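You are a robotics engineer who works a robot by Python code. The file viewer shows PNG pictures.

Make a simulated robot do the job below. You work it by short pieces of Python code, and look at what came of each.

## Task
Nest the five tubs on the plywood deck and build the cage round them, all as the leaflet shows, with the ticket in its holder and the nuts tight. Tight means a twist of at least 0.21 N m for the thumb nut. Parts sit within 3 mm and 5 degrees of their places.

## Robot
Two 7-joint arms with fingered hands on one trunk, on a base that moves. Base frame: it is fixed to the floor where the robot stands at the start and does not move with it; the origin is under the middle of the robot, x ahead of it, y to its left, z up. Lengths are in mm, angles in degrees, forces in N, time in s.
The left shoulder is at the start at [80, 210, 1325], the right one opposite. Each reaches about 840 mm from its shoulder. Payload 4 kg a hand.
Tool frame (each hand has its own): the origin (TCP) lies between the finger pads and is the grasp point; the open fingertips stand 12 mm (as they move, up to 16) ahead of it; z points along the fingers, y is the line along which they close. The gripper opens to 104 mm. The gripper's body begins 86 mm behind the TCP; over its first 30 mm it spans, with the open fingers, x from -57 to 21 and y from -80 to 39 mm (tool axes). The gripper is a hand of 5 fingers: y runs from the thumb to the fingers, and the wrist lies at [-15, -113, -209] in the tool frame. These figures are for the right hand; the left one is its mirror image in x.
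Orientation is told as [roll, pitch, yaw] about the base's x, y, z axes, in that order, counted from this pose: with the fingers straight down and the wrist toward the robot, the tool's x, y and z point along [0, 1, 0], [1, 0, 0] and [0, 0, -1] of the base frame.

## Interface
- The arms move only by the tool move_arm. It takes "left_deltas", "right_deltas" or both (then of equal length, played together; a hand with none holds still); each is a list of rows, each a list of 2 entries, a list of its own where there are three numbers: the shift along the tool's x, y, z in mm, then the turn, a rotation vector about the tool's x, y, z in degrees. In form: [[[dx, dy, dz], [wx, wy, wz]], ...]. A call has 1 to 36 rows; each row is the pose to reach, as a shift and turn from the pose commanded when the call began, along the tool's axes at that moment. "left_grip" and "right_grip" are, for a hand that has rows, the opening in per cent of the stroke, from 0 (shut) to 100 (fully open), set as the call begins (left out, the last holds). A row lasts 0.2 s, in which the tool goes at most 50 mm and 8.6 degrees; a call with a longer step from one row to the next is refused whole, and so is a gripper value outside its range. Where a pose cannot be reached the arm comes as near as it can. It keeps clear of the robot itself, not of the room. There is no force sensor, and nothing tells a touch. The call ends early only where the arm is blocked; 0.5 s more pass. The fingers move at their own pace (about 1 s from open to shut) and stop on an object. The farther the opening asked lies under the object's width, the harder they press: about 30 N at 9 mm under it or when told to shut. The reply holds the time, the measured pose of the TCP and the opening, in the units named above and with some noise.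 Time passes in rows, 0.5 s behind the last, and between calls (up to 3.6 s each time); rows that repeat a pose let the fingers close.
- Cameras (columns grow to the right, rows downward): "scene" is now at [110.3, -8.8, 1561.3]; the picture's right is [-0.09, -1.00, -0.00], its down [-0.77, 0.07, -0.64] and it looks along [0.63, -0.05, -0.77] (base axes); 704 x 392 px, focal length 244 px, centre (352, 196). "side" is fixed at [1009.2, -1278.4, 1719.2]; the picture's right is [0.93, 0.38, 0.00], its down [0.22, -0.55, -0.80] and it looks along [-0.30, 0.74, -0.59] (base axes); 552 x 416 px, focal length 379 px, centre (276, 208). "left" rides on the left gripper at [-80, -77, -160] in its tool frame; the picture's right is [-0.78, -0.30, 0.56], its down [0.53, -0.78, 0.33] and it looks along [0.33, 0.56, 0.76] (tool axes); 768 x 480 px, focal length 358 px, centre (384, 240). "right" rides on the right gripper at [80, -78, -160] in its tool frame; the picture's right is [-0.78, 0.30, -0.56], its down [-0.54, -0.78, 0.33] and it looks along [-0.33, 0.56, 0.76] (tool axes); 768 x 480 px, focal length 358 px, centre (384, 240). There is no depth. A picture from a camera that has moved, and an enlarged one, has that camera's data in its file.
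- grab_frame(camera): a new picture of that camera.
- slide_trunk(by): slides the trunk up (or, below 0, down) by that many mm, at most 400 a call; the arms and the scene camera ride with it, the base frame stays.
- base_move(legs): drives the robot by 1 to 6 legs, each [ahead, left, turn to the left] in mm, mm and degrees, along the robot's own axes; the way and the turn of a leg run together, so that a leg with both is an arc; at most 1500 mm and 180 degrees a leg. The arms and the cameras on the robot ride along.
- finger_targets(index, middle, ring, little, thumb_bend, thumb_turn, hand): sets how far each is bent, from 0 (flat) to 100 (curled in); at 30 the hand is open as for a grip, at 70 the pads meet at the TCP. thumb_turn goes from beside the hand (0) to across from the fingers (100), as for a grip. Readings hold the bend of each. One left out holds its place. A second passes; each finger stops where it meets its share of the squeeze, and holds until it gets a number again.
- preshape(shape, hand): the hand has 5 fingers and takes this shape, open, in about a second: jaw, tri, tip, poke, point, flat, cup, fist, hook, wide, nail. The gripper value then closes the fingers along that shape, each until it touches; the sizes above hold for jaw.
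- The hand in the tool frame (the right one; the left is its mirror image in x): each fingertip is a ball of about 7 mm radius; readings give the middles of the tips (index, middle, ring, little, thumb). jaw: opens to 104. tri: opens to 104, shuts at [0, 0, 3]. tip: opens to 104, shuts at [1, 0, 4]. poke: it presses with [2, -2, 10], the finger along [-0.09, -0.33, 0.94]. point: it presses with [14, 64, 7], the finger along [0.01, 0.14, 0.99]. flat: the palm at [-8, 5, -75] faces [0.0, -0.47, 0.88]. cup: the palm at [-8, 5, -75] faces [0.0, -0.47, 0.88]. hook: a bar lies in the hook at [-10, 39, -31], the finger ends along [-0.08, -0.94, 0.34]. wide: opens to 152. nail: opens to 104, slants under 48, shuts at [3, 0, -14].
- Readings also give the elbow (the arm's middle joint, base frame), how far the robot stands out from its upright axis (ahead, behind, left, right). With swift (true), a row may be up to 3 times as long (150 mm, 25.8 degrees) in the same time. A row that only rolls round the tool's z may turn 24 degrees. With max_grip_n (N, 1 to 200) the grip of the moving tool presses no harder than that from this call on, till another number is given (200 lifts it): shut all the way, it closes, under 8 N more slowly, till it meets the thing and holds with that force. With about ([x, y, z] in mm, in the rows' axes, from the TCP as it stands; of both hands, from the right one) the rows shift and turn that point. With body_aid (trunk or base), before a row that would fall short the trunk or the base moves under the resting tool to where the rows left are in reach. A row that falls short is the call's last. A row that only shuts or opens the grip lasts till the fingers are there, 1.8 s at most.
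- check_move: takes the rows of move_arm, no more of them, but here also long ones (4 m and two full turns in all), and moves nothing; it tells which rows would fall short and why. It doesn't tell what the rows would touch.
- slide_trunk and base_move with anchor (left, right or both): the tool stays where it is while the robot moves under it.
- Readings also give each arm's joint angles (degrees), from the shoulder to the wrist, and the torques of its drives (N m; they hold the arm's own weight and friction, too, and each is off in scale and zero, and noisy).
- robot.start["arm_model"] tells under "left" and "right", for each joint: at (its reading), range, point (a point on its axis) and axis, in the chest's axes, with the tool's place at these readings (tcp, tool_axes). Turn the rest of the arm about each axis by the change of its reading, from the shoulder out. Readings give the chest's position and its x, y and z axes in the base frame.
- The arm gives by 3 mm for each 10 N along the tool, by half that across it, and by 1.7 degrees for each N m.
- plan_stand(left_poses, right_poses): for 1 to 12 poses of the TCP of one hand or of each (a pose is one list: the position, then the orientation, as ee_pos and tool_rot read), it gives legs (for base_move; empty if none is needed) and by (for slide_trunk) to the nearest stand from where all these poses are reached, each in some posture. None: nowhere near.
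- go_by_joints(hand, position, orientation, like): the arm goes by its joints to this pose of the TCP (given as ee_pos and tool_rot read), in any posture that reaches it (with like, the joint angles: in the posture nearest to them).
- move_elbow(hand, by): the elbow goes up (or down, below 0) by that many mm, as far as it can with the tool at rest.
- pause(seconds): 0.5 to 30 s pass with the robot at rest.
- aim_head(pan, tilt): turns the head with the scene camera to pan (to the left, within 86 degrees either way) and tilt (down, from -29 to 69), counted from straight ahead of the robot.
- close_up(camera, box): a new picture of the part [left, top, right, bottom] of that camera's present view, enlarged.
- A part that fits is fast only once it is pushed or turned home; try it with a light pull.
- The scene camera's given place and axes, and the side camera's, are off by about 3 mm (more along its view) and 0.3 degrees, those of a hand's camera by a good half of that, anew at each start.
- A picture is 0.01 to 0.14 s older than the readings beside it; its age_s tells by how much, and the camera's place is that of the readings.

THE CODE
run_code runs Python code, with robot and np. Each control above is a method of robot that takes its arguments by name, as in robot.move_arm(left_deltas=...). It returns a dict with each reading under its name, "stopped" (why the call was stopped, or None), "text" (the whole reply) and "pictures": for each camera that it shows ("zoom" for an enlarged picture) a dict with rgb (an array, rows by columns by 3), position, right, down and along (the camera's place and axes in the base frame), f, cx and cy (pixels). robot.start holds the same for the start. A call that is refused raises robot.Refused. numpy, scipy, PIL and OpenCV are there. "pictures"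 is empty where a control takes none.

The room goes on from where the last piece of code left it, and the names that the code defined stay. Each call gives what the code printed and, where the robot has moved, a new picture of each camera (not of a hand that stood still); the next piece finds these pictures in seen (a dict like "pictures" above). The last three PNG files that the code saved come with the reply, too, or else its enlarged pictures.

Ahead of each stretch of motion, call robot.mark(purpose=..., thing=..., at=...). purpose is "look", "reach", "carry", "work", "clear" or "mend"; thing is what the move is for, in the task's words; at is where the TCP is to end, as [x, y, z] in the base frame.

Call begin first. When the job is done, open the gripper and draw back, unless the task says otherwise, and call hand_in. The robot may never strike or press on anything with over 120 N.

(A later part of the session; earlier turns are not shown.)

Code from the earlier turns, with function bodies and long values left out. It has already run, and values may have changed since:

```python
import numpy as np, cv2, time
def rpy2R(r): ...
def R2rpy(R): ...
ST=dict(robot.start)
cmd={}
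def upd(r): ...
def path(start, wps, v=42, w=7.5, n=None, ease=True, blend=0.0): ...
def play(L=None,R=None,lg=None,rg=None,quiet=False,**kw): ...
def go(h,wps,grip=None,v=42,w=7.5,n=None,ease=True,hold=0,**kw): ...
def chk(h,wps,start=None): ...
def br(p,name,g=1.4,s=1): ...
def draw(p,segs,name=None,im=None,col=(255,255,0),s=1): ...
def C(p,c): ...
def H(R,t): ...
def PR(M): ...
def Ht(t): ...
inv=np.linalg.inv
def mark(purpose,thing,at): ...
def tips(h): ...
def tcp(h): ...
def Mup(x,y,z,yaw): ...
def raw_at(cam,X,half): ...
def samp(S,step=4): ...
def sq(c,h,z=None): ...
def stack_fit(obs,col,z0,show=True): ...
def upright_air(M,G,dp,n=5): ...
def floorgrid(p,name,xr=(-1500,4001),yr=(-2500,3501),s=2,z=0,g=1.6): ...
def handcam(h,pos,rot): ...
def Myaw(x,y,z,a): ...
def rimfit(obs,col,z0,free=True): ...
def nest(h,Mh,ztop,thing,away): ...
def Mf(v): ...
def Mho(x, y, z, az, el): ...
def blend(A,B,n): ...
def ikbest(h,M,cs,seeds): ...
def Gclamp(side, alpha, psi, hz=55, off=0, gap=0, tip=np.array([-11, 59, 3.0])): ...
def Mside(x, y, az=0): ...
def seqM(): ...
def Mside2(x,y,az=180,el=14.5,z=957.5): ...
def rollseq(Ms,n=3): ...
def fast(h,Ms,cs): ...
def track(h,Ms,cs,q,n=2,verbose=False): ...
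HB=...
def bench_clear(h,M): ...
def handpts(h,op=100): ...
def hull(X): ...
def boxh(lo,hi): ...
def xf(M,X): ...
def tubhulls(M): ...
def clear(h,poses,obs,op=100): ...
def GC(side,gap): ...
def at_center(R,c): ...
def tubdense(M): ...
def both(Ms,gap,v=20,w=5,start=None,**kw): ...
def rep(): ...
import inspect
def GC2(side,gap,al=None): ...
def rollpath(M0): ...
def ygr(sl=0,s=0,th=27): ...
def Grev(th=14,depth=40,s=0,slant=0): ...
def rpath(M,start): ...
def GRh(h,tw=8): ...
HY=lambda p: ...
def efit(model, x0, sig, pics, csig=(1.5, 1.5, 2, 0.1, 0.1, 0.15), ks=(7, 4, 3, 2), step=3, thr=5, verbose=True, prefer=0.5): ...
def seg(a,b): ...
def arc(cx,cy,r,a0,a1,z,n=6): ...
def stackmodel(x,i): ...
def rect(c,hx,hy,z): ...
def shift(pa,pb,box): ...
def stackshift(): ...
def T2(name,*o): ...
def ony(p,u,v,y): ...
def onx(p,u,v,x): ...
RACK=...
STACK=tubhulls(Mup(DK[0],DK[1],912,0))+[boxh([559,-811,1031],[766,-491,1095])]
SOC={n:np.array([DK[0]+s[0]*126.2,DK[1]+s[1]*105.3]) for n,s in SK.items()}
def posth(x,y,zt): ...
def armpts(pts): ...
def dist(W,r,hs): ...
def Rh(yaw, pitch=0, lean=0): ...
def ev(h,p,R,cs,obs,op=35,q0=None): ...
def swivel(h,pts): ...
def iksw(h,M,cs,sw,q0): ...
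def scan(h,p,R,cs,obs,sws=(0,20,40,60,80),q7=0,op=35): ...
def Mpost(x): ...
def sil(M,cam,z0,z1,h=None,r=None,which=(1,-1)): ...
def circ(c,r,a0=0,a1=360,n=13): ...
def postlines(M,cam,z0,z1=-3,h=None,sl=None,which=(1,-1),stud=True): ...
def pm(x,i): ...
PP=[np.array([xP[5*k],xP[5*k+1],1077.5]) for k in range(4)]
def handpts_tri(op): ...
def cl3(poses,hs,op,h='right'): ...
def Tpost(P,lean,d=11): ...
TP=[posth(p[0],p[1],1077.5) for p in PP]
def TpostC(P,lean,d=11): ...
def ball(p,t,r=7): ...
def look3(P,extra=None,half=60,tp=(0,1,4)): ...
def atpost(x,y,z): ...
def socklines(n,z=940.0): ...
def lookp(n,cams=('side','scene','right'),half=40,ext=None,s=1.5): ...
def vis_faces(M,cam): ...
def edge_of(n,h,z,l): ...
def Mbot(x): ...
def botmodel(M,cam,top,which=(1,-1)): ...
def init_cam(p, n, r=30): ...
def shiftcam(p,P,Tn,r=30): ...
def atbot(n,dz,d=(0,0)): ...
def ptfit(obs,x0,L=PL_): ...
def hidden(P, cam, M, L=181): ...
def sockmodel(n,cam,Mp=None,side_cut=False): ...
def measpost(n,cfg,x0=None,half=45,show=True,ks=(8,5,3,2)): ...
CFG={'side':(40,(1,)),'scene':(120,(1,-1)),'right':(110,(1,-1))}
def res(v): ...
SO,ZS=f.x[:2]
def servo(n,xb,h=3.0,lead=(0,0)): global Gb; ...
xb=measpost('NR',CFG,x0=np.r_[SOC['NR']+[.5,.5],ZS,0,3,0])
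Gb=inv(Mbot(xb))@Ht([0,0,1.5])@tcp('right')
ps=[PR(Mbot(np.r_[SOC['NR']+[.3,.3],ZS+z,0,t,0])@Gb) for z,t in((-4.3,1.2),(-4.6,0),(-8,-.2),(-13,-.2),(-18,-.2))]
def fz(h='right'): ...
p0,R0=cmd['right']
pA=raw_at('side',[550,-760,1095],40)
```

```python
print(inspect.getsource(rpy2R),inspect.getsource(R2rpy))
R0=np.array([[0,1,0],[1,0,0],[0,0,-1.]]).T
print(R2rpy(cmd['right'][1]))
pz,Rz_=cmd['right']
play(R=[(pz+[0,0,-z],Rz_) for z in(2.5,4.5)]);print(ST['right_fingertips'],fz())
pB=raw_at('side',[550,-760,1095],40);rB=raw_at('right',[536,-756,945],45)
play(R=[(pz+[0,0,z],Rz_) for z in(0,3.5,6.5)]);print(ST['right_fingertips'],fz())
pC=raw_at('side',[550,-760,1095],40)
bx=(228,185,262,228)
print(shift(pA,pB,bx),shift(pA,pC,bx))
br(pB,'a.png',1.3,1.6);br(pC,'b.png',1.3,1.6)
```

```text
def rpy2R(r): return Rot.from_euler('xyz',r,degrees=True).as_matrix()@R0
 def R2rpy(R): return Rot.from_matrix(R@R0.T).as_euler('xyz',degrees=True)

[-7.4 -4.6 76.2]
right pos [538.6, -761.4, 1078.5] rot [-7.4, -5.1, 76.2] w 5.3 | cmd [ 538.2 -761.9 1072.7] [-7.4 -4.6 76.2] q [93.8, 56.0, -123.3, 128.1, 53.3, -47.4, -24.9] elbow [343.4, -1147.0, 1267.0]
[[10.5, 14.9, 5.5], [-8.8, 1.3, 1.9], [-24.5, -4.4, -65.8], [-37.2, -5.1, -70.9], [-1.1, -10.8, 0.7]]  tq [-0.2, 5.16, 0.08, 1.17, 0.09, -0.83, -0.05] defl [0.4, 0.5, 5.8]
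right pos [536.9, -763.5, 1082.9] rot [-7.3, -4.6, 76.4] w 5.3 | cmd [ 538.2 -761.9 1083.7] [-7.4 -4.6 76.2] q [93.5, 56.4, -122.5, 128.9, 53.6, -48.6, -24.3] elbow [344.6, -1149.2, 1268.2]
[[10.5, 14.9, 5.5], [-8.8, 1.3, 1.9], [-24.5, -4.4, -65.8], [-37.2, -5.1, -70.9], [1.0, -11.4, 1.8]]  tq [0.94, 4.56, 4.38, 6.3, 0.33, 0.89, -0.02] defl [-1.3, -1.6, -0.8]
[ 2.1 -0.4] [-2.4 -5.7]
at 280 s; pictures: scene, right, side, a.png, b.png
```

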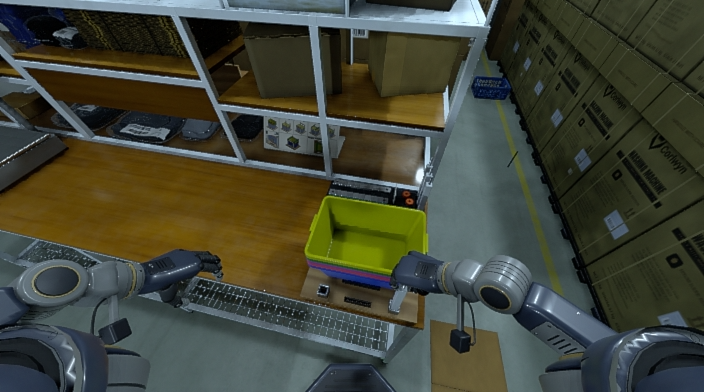

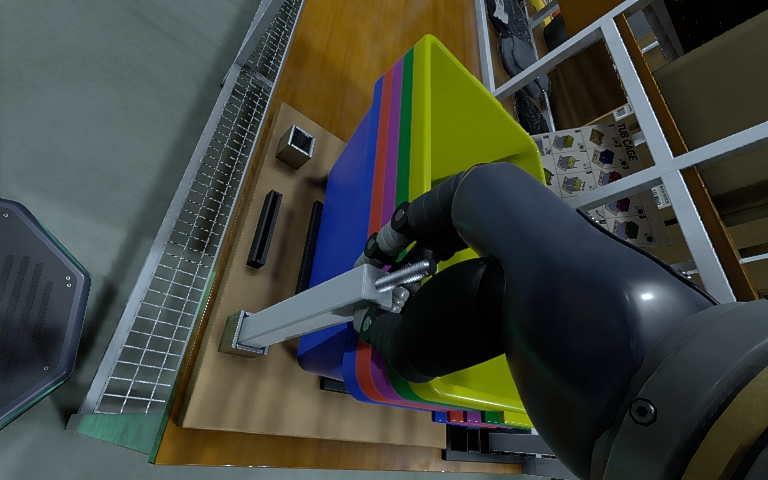

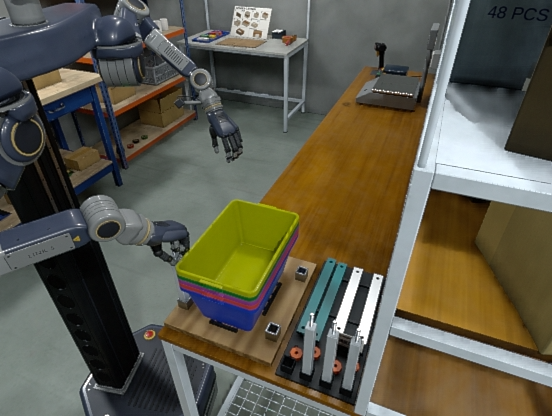

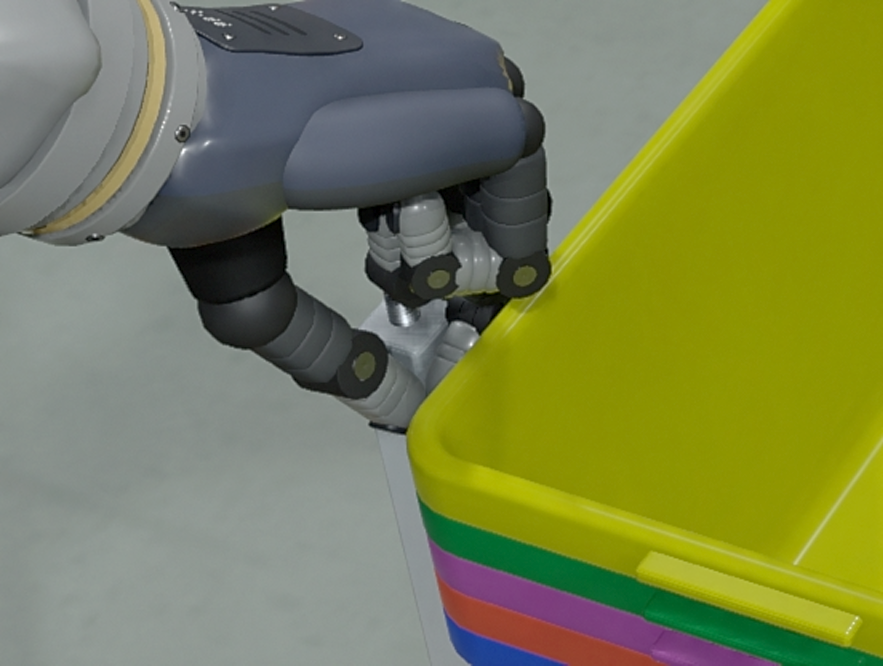

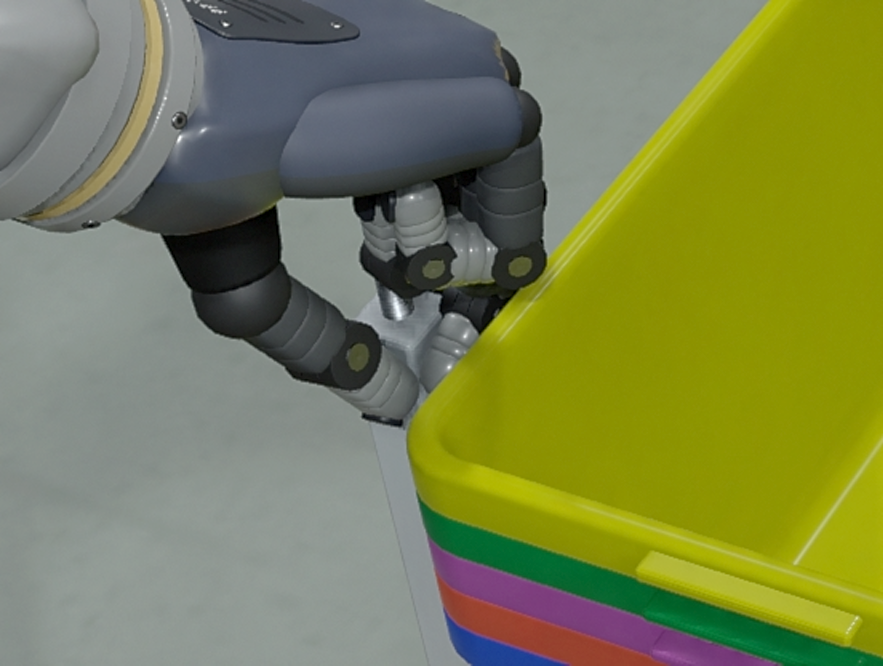

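```python
def ztop(p,uv,s,n): return ony(C(p,'side'),uv[0]/s,uv[1]/s,SOC[n][1])
print(ztop(pB,(404,318),1.6,'NR'))
play(R=[(pz+[0,-.5,-z],Rz_) for z in(-1,4,8,11)]);print(ST['right_fingertips'],fz())
pD=raw_at('side',[550,-760,1095],40);print(shift(pB,pD,bx))
zc=ST['right_ee_pos'][2]
play(R=[(np.r_[pz[:2],zc+z],Rz_) for z in(-5,1,5)]);print(ST['right_fingertips'],fz())
pE=raw_at('side',[550,-760,1095],40);print(shift(pB,pE,bx))
br(pD,'a.png',1.3,1.6);br(pE,'b.png',1.3,1.6)
```

```text
[ 534.6 -756.5 1091.9]
right pos [538.1, -760.4, 1075.8] rot [-7.5, -5.5, 76.3] w 7.8 | cmd [ 538.2 -762.4 1066.2] [-7.4 -4.6 76.2] q [94.2, 56.1, -124.5, 127.6, 53.2, -46.0, -25.6] elbow [341.4, -1146.4, 1267.1]
[[6.7, 17.5, 4.7], [-9.3, -0.7, -0.1], [-24.5, -4.4, -65.8], [-37.2, -5.1, -70.9], [-2.7, -9.0, 0.1]]  tq [-0.18, 6.06, -1.75, -1.36, -0.07, -1.44, -0.11] defl [-0.1, 2.0, 9.6]
[-14.7  -7.2]
right pos [538.4, -762.7, 1079.1] rot [-7.2, -4.8, 76.0] w 4.5 | cmd [ 538.2 -761.9 1080.8] [-7.4 -4.6 76.2] q [93.5, 56.3, -123.0, 128.4, 53.2, -47.8, -24.3] elbow [343.8, -1146.1, 1264.9]
[[13.0, 18.1, 6.4], [-10.4, -5.2, -2.5], [-24.5, -4.4, -65.8], [-37.2, -5.1, -70.9], [1.2, -8.1, -0.3]]  tq [0.84, 4.09, 4.14, 6.93, 0.32, 0.79, -0.08] defl [0.2, -0.8, -1.7]
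[ 0.6 -4.6]
at 282 s; pictures: scene, right, side, a.png, b.png
```

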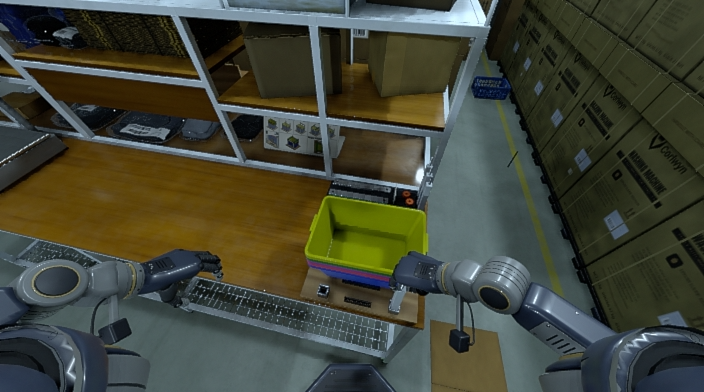

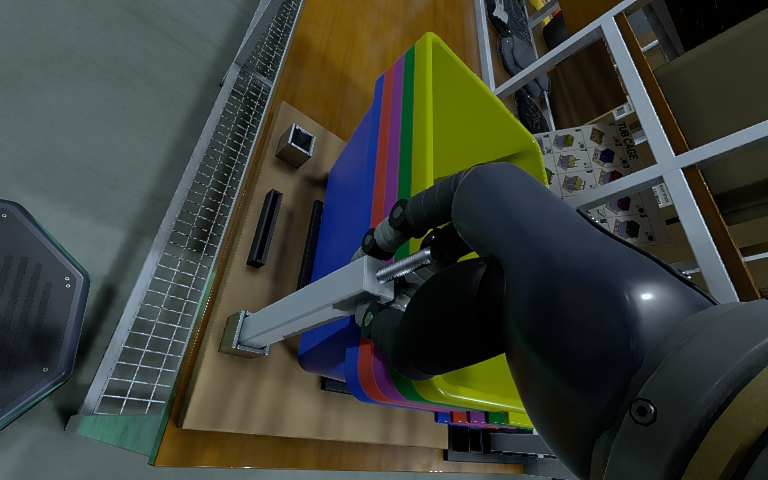

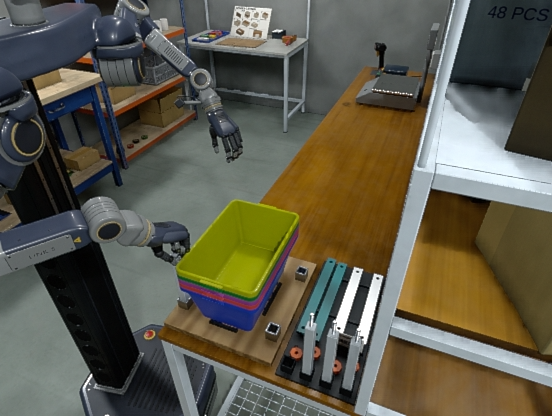

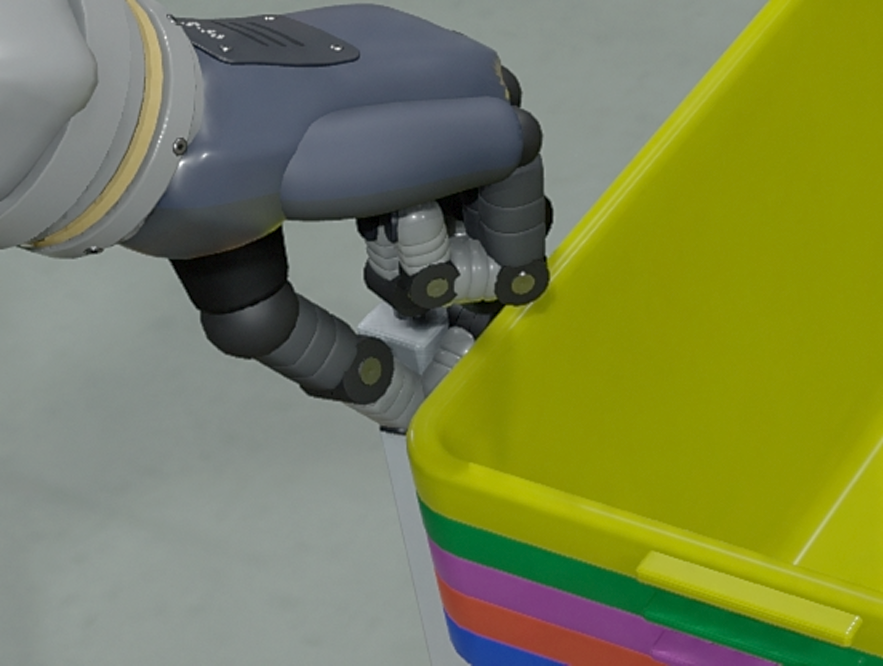

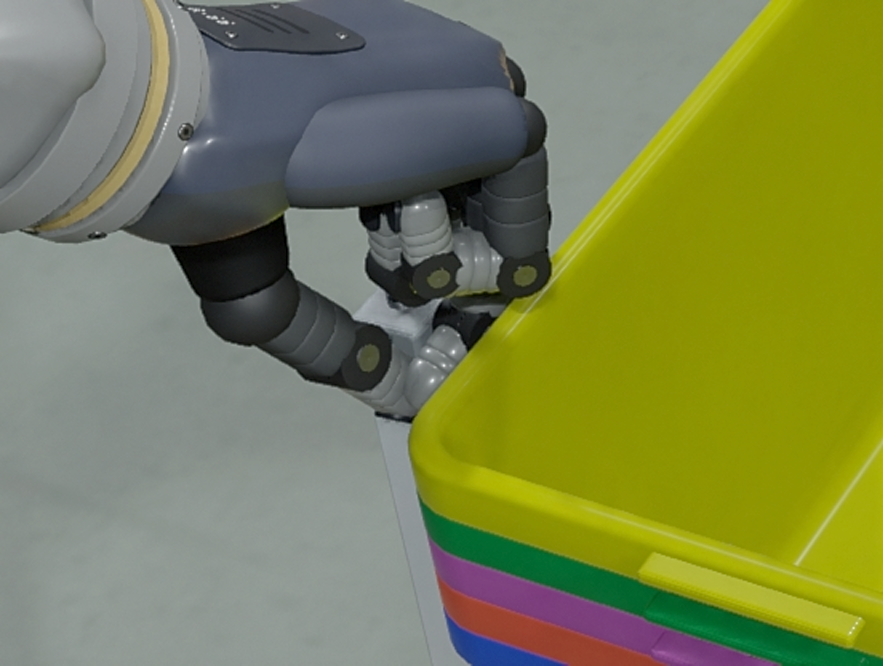

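```python
pz,Rz_=cmd['right']
play(R=[(pz+[0,0,-3],Rz_)],quiet=True)
mark('clear','post',pz+[0,0,70])
play(R=[(pz+[-1.5,2,-2],Rz_),(pz+[-3,3,0],Rz_),(pz+[-3,3,10],Rz_),(pz+[-4,3,30],Rz_),(pz+[-4,0,58],Rz_),(pz+[4,-8,72],Rz_)],rg=38);print(ST['right_fingertips'],fz())
stackshift()
pS=C(raw_at('side',[536,-756,1040],115),'side');pC_=C(raw_at('scene',[536,-756,1050],70),'scene')
M_=Mpost([*SOC['NR'],1090.5,0,0,0])
draw(pS,postlines(M_,pS,-150,sl=35.1),'a.png',s=1.8);draw(pC_,postlines(M_,pC_,-150,sl=35.1),'b.png',s=1.5)
```

```text
right pos [542.0, -771.8, 1152.5] rot [-7.4, -4.6, 76.2] w 39.9 | cmd [ 542.2 -769.9 1152.8] [-7.4 -4.6 76.2] q [89.0, 62.5, -105.0, 135.5, 66.5, -58.0, -20.0] elbow [364.0, -1158.3, 1292.7]
[[8.7, 27.0, 4.0], [-10.0, 25.3, 3.6], [-24.5, -7.2, -57.2], [-36.4, -8.1, -63.6], [-0.3, -27.2, 3.1]]  tq [0.68, 4.71, 4.17, 3.55, 0.15, 0.79, -0.02] defl [-0.2, -1.9, -0.3]
910 [-2.22, -0.14, 0.0]
910 [-1.97, -0.43, 0.0]
1060 [-2.35, 0.07, 0.0]
at 285 s; pictures: scene, right, side, a.png, b.png
```

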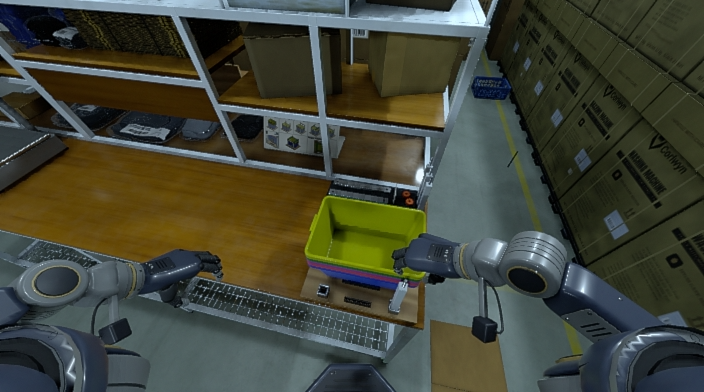

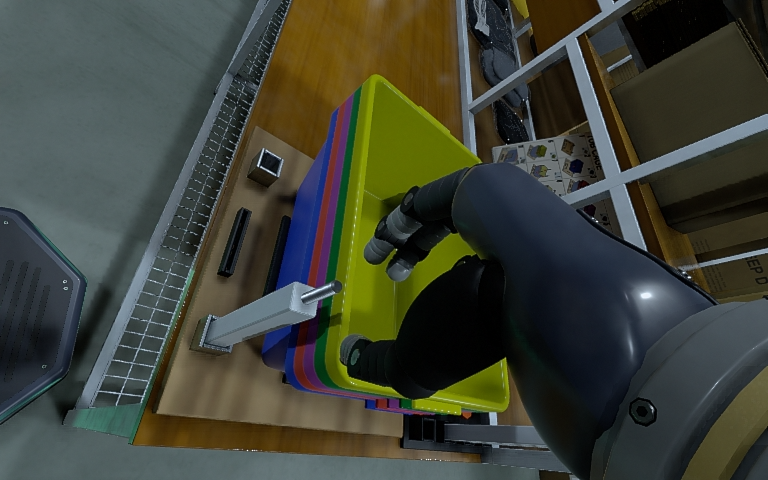

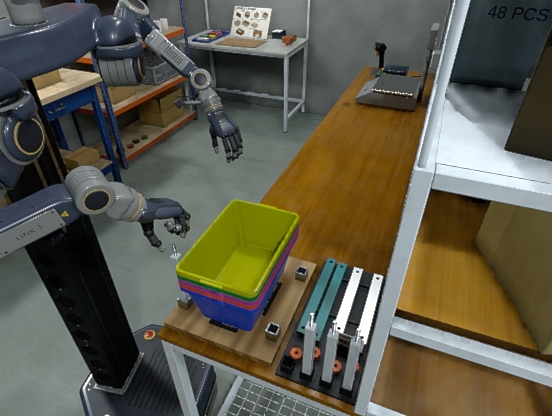

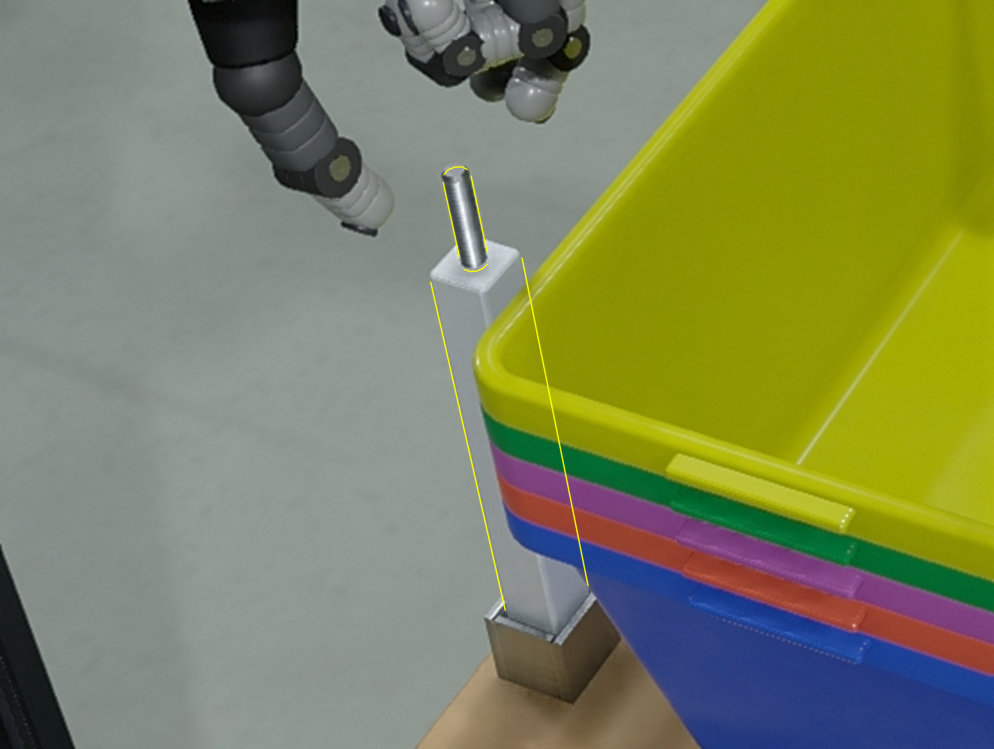

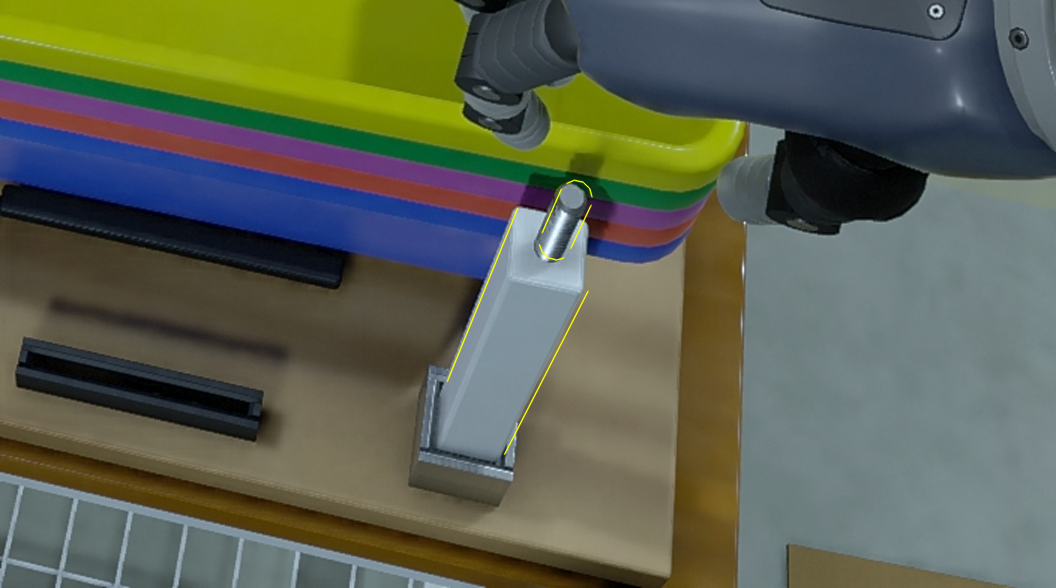

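```python
mark('reach','post',TpostC(PP[1],10)[:3,3])
upd(robot.preshape(shape='tip',hand='right'));print(ST['right_bend'],ST['right_fingertips'],ST['right_grip_width'])
br(raw_at('side',cmd['right'][0]+[0,0,30],80),'a.png',1.4,1.6)
```

```text
[30.0, 91.0, 95.0, 96.0, 35.0, 98.0] [[0.4, 60.0, 2.6], [-9.4, -4.3, -43.8], [-25.2, -7.0, -56.1], [-36.7, -8.1, -61.6], [0.3, -58.7, 1.3]] 92.0
at 287 s; pictures: scene, right, side, a.png
```

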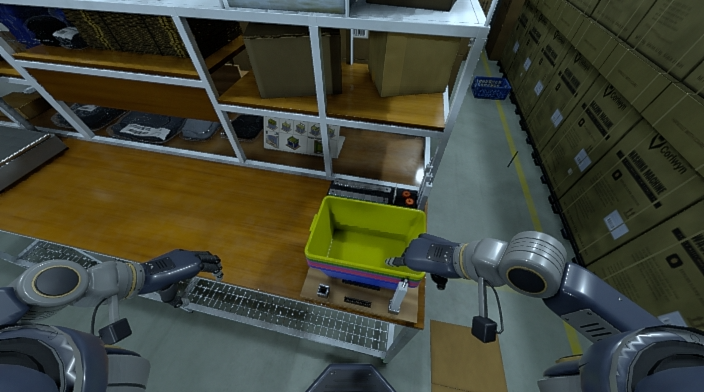

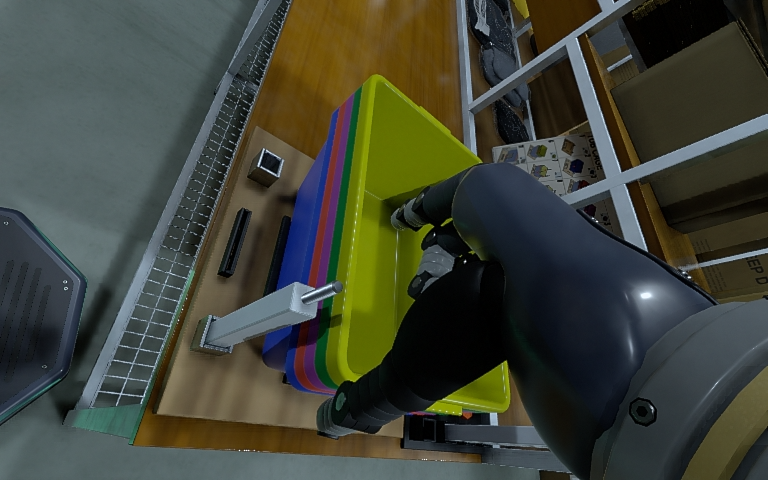

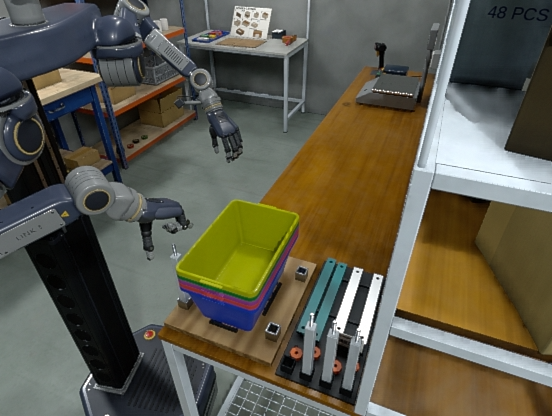

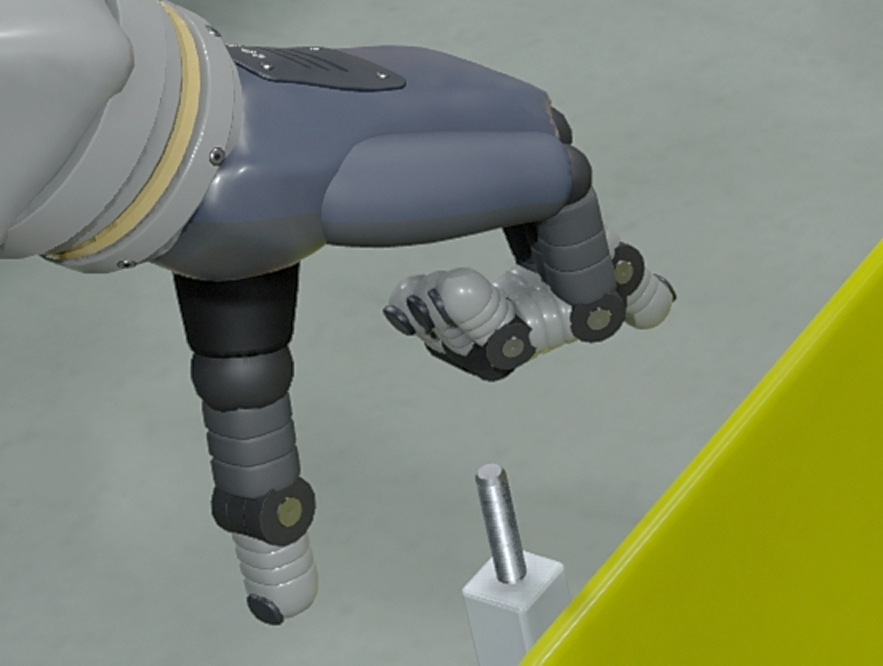

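```python
def ft(h='right',**k):
    r=upd(robot.finger_targets(hand=h,**k));print(ST[h+'_bend'],ST[h+'_fingertips'],ST[h+'_grip_width']);return r
ft(index=53,middle=22,ring=10,little=10,thumb_bend=53)
def handpts_tip():
    P=[]
    def sg(a,b,r,n=3):
        for t in np.linspace(0,1,n): P.append((np.array(a)*(1-t)+np.array(b)*t,r))
    tp=np.array(ST['right_fingertips'])
    sg([5,28,-84],[3,39,-41],10);sg([3,39,-41],[1,36,-13],8);sg([1,36,-13],tp[0],7,2)
    for k,m in((1,[-11,28,-84]),(2,[-28,28,-82]),(3,[-45,17,-80])):
        m=np.array(m);pip=m*.45+tp[k]*.55+[0,8,-6];sg(m,pip,10);sg(pip,tp[k],8)
    sg([5,-22,-90],[0,-31,-52],15);sg([0,-31,-52],[0,-32,-20],10);sg([0,-32,-20],tp[4],8,2)
    for x in(5,-15,-40): sg([x,20,-88],[x*.6-6,-35,-120],17)
    P+=[(np.array(p,float),r) for p,r in HB[3:7]]+[(np.array([45,-88,-172.]),12)]
    return np.array([p for p,r in P]),np.array([r for p,r in P])
def clt(poses,hs):
    X,r=handpts_tip();return [round(float(dist(X@R.T+p,r,hs))) for p,R in poses]
T2_=Ht([-1.5,0.8,0])@TpostC(PP[1],12,d=12);pre=Ht([0,0,26])@T2_
W=[([700,-800,1160],T2_[:3,:3]),(pre[:3,3]+[-22,0,42],None),PR(pre)]
ps=path(cmd['right'],W,v=38)
print(clt(ps,STACK+posth(*SOC['NR'],1090.5)),clt(ps+[PR(T2_)],sum(TP[1:],[])+RACK))
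r=chk('right',W+[PR(T2_)])
if 'every row' in r['text']:
    play(R=ps);print(ST['right_fingertips'])
    A=look3(PP[1]+[0,0,20],lambda p:sum([postlines(Mpost([*P,0,0,0]),p,-60,sl=35.1) for P in PP[1:3]],[]),tp=(0,4))
```

```text
[47.0, 73.0, 76.0, 78.0, 52.0, 98.0] [[6.5, 36.5, 5.6], [-10.3, 16.6, -14.8], [-26.5, 9.3, -24.5], [-39.4, 3.9, -36.1], [5.3, -30.1, 3.1]] 51.2
[17, 41, 49, 50, 51, 47, 42, 37, 56, 78, 81, 87] [276, 244, 212, 180, 148, 114, 85, 61, 41, 18, 5, 5, 0]
every row is in reach
right fingertips at the last pose, as now bent (base frame): [[888.0, -778.0, 1061.0], [900.0, -797.0, 1085.0], [913.0, -805.0, 1098.0], [924.0, -810.0, 1112.0], [889.0, -844.0, 1064.0]]
right pos [893.0, -814.8, 1092.8] rot [-11.7, -0.1, 90.1] w 45.1 | cmd [ 893.1 -813.2 1094.7] [-12.   0.  90.] q [34.6, 71.0, -73.6, 37.8, 101.9, -68.1, -89.5] elbow [574.0, -1016.6, 1320.4]
[[5.6, 29.3, 3.4], [-10.9, 73.1, 2.2], [-30.1, 85.6, -13.2], [-49.0, 68.0, -28.0], [4.2, -30.7, 2.9]]
at 294 s; pictures: scene, right, side, a.png, b.png, c.png
```

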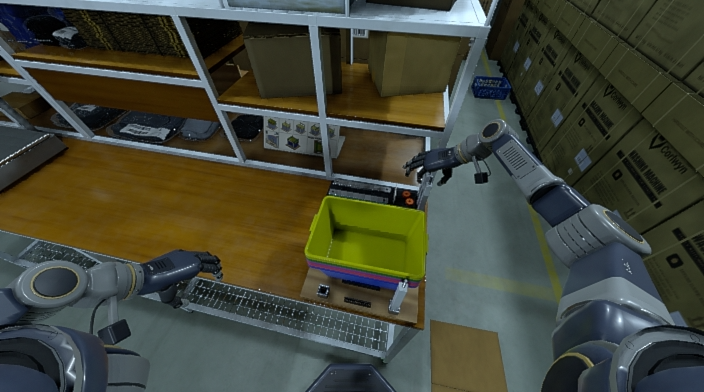

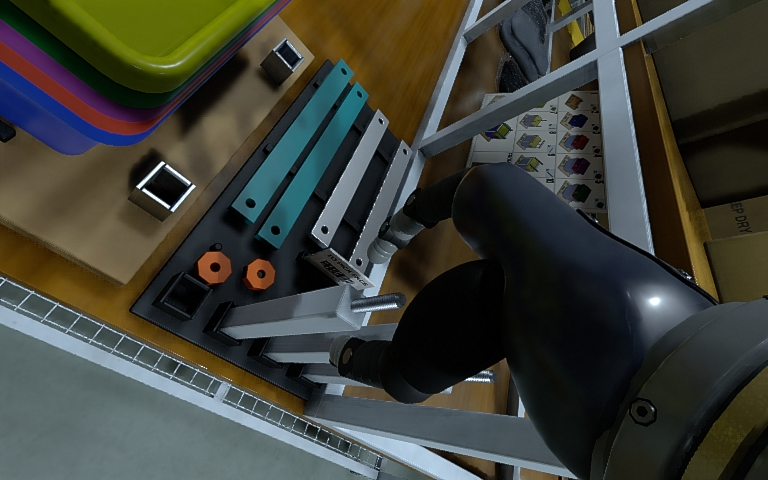

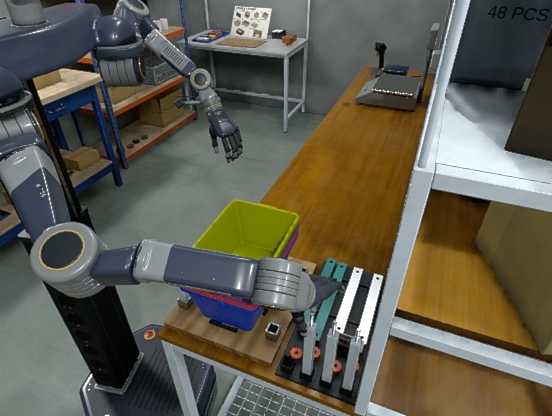

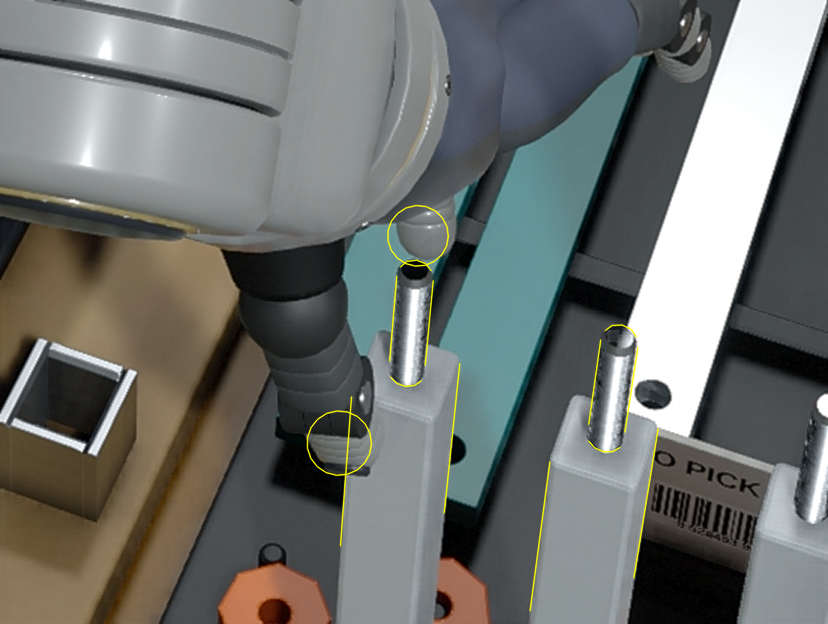

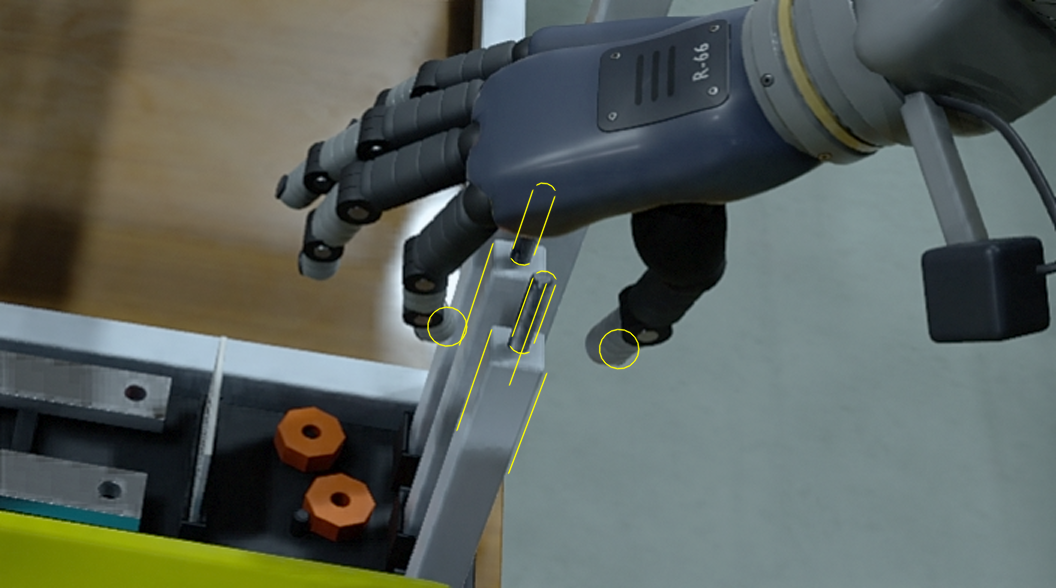

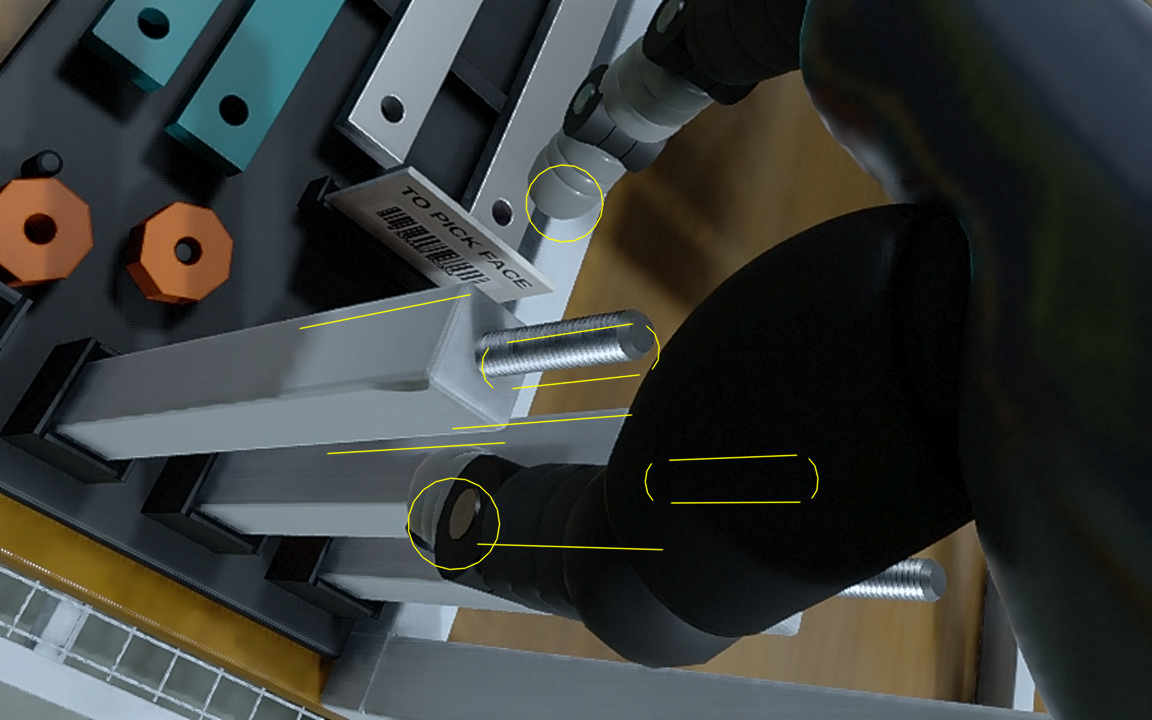

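```python
def TpT(P,lean,d=12):
    R=Rh(90,0,-lean);return H(R,np.array(P,float)+[-1,0.5,-d]-R@[5,0,3.3])
T2_=TpT(PP[1],12);print(T2_[:3,3])
go('right',[PR(Ht([0,0,14])@T2_),PR(T2_)],v=12)
ft(index=75,thumb_bend=75)
A=look3(PP[1]+[0,0,10],lambda p:sum([postlines(Mpost([*P,0,0,0]),p,-60,sl=35.1) for P in PP[1:3]],[]),tp=(0,4))
```

```text
[ 898.5 -813.5 1069.8]
right pos [898.1, -812.8, 1069.2] rot [-11.7, -0.1, 90.1] w 44.7 | cmd [ 898.5 -813.5 1069.8] [-12.   0.  90.] q [32.2, 70.2, -74.9, 32.7, 104.3, -66.6, -93.4] elbow [579.6, -1006.9, 1316.8]
[60.0, 22.0, 10.0, 10.0, 74.0, 98.0] [[8.0, 19.4, 4.2], [-10.9, 73.1, 2.2], [-30.1, 85.6, -13.2], [-50.5, 70.9, -30.3], [7.1, -8.3, 4.6]] 13.9
at 296 s; pictures: scene, right, side, a.png, b.png, c.png
```

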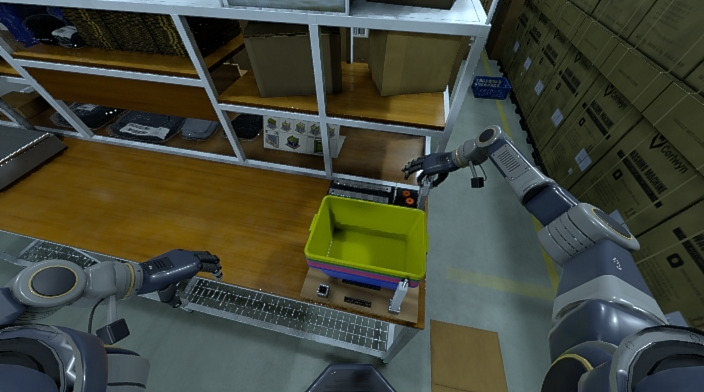

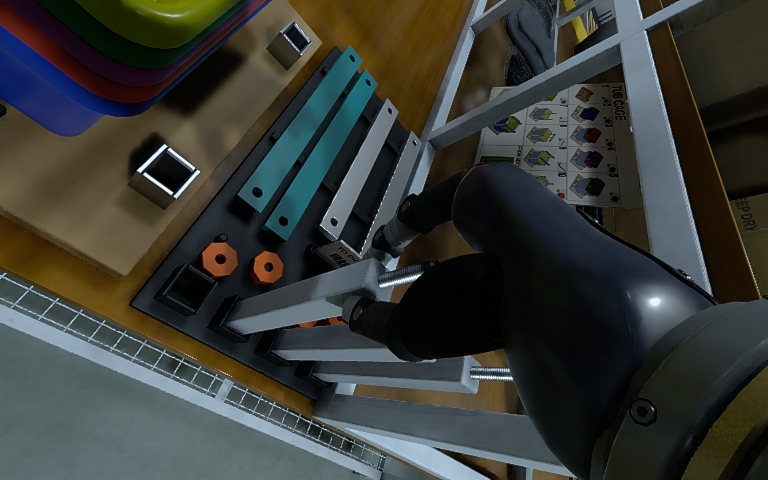

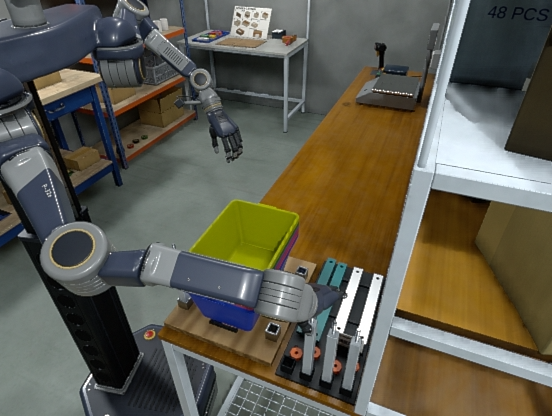

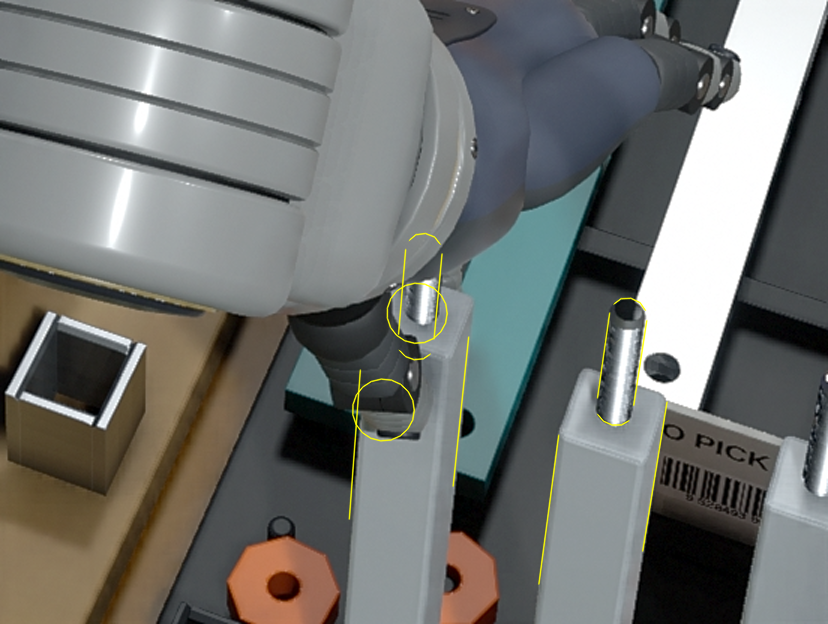

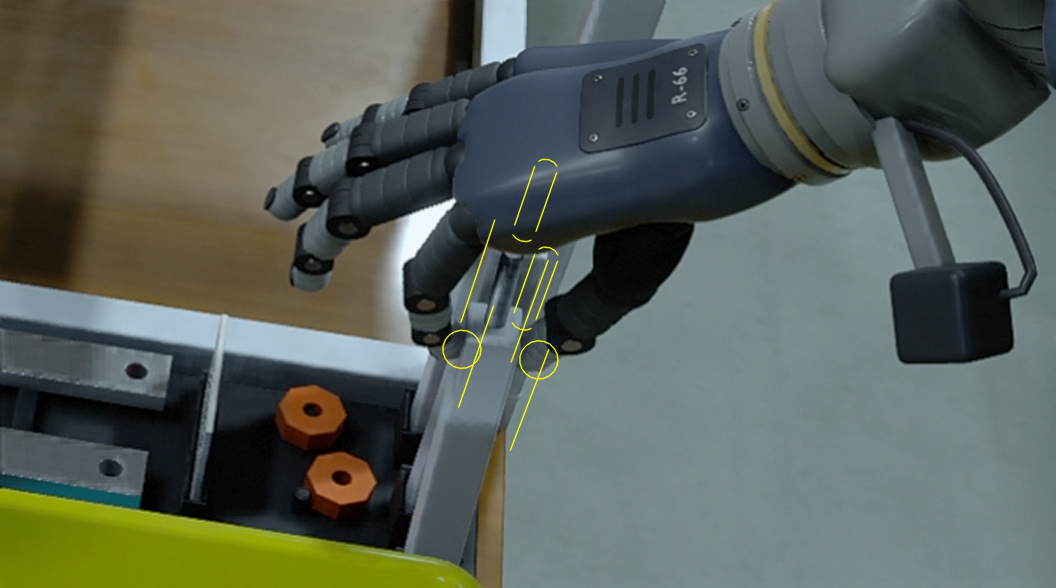

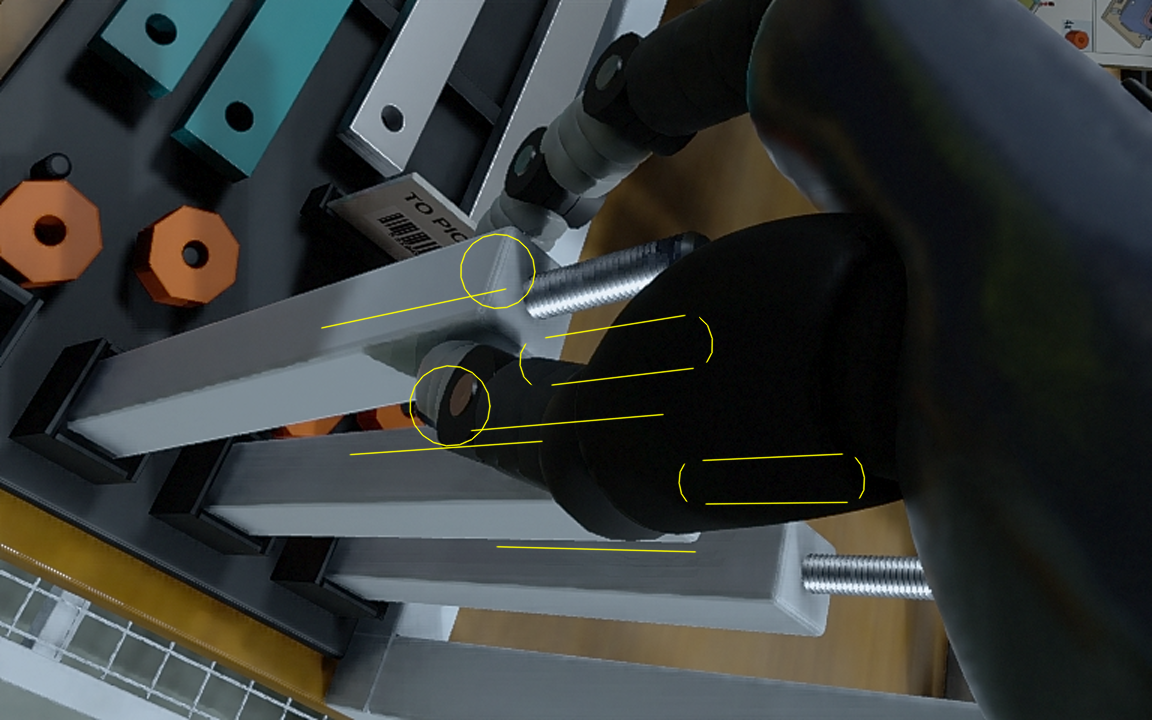

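```python
PL_=181.0
Tn=tcp('right');Rp=Tn[:3,:3]
off=Tn[:3,3]-(PP[1]+[0,8.5,0])      # TCP relative to the post's top, as it is held
def hp(x,y,ztop): return (np.array([x,y,ztop])+off,Rp)
zt=1077.5+58
mark('carry','post',hp(*SOC['NL'],1090.5)[0])
a=path(cmd['right'],[(Tn[:3,3]+[0,0,34],None)],n=3,ease=False)
W=[hp(885,-795,zt),hp(835,-720,zt+3),hp(812,-560,zt+3),hp(798,-490,zt+3),hp(760,-458,zt+3),hp(585,-458,zt+3),hp(545,-475,zt+2),hp(533,-515,zt),hp(*SOC['NL'],zt-3)]
b=path(a[-1],W,v=36)
print(min(clt(a+b,STACK+posth(*SOC['NR'],1090.5)+RACK)),[round(float(dist(np.array([p-off-[0,0,z] for z in range(0,181,10)]),12,STACK+RACK+sum(TP[2:],[])))) for p,R in b])
r=chk('right',[a[-1]]+W)
if 'every row' in r['text']:
    play(R=a+b);print(ST['right_fingertips'],fz())
    Gb=inv(Ht([*SOC['NL'],zt-3-PL_]))@tcp('right')
    for c,nm in(('scene','a'),('left','b'),('right','c')):
        p=C(raw_at(c,np.r_[SOC['NL'],955],45),c);draw(p,sockmodel('NL',p)+botmodel(tcp('right')@inv(Gb),p,100),nm+'.png',s=1.3)
```

```text
17 [32, 49, 68, 53, 50, 45, 41, 36, 31, 24, 8, 21, 21, 21, 21, 21, 21, 8, 9, 12, 11]
every row is in reach
right fingertips at the last pose, as now bent (base frame): [[532.0, -535.0, 1119.0], [550.0, -482.0, 1125.0], [566.0, -469.0, 1143.0], [582.0, -484.0, 1164.0], [533.0, -564.0, 1119.0]]
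right pos [538.5, -554.1, 1123.5] rot [-12.0, -0.2, 90.2] w 13.9 | cmd [ 539.5 -553.9 1124.8] [-12.   0.  90.] q [20.1, 75.6, -101.9, 111.7, 48.0, -52.6, 21.0] elbow [609.6, -952.4, 1351.5]
[[8.0, 19.4, 4.2], [-10.9, 73.1, 2.2], [-30.1, 85.6, -13.2], [-50.5, 70.9, -30.3], [6.5, -9.2, 3.5]]  tq [0.87, 8.31, 8.21, 3.0, -0.42, 0.73, -0.03] defl [-1.0, -0.2, -1.3]
at 301 s; pictures: scene, right, side, a.png, b.png, c.png
```

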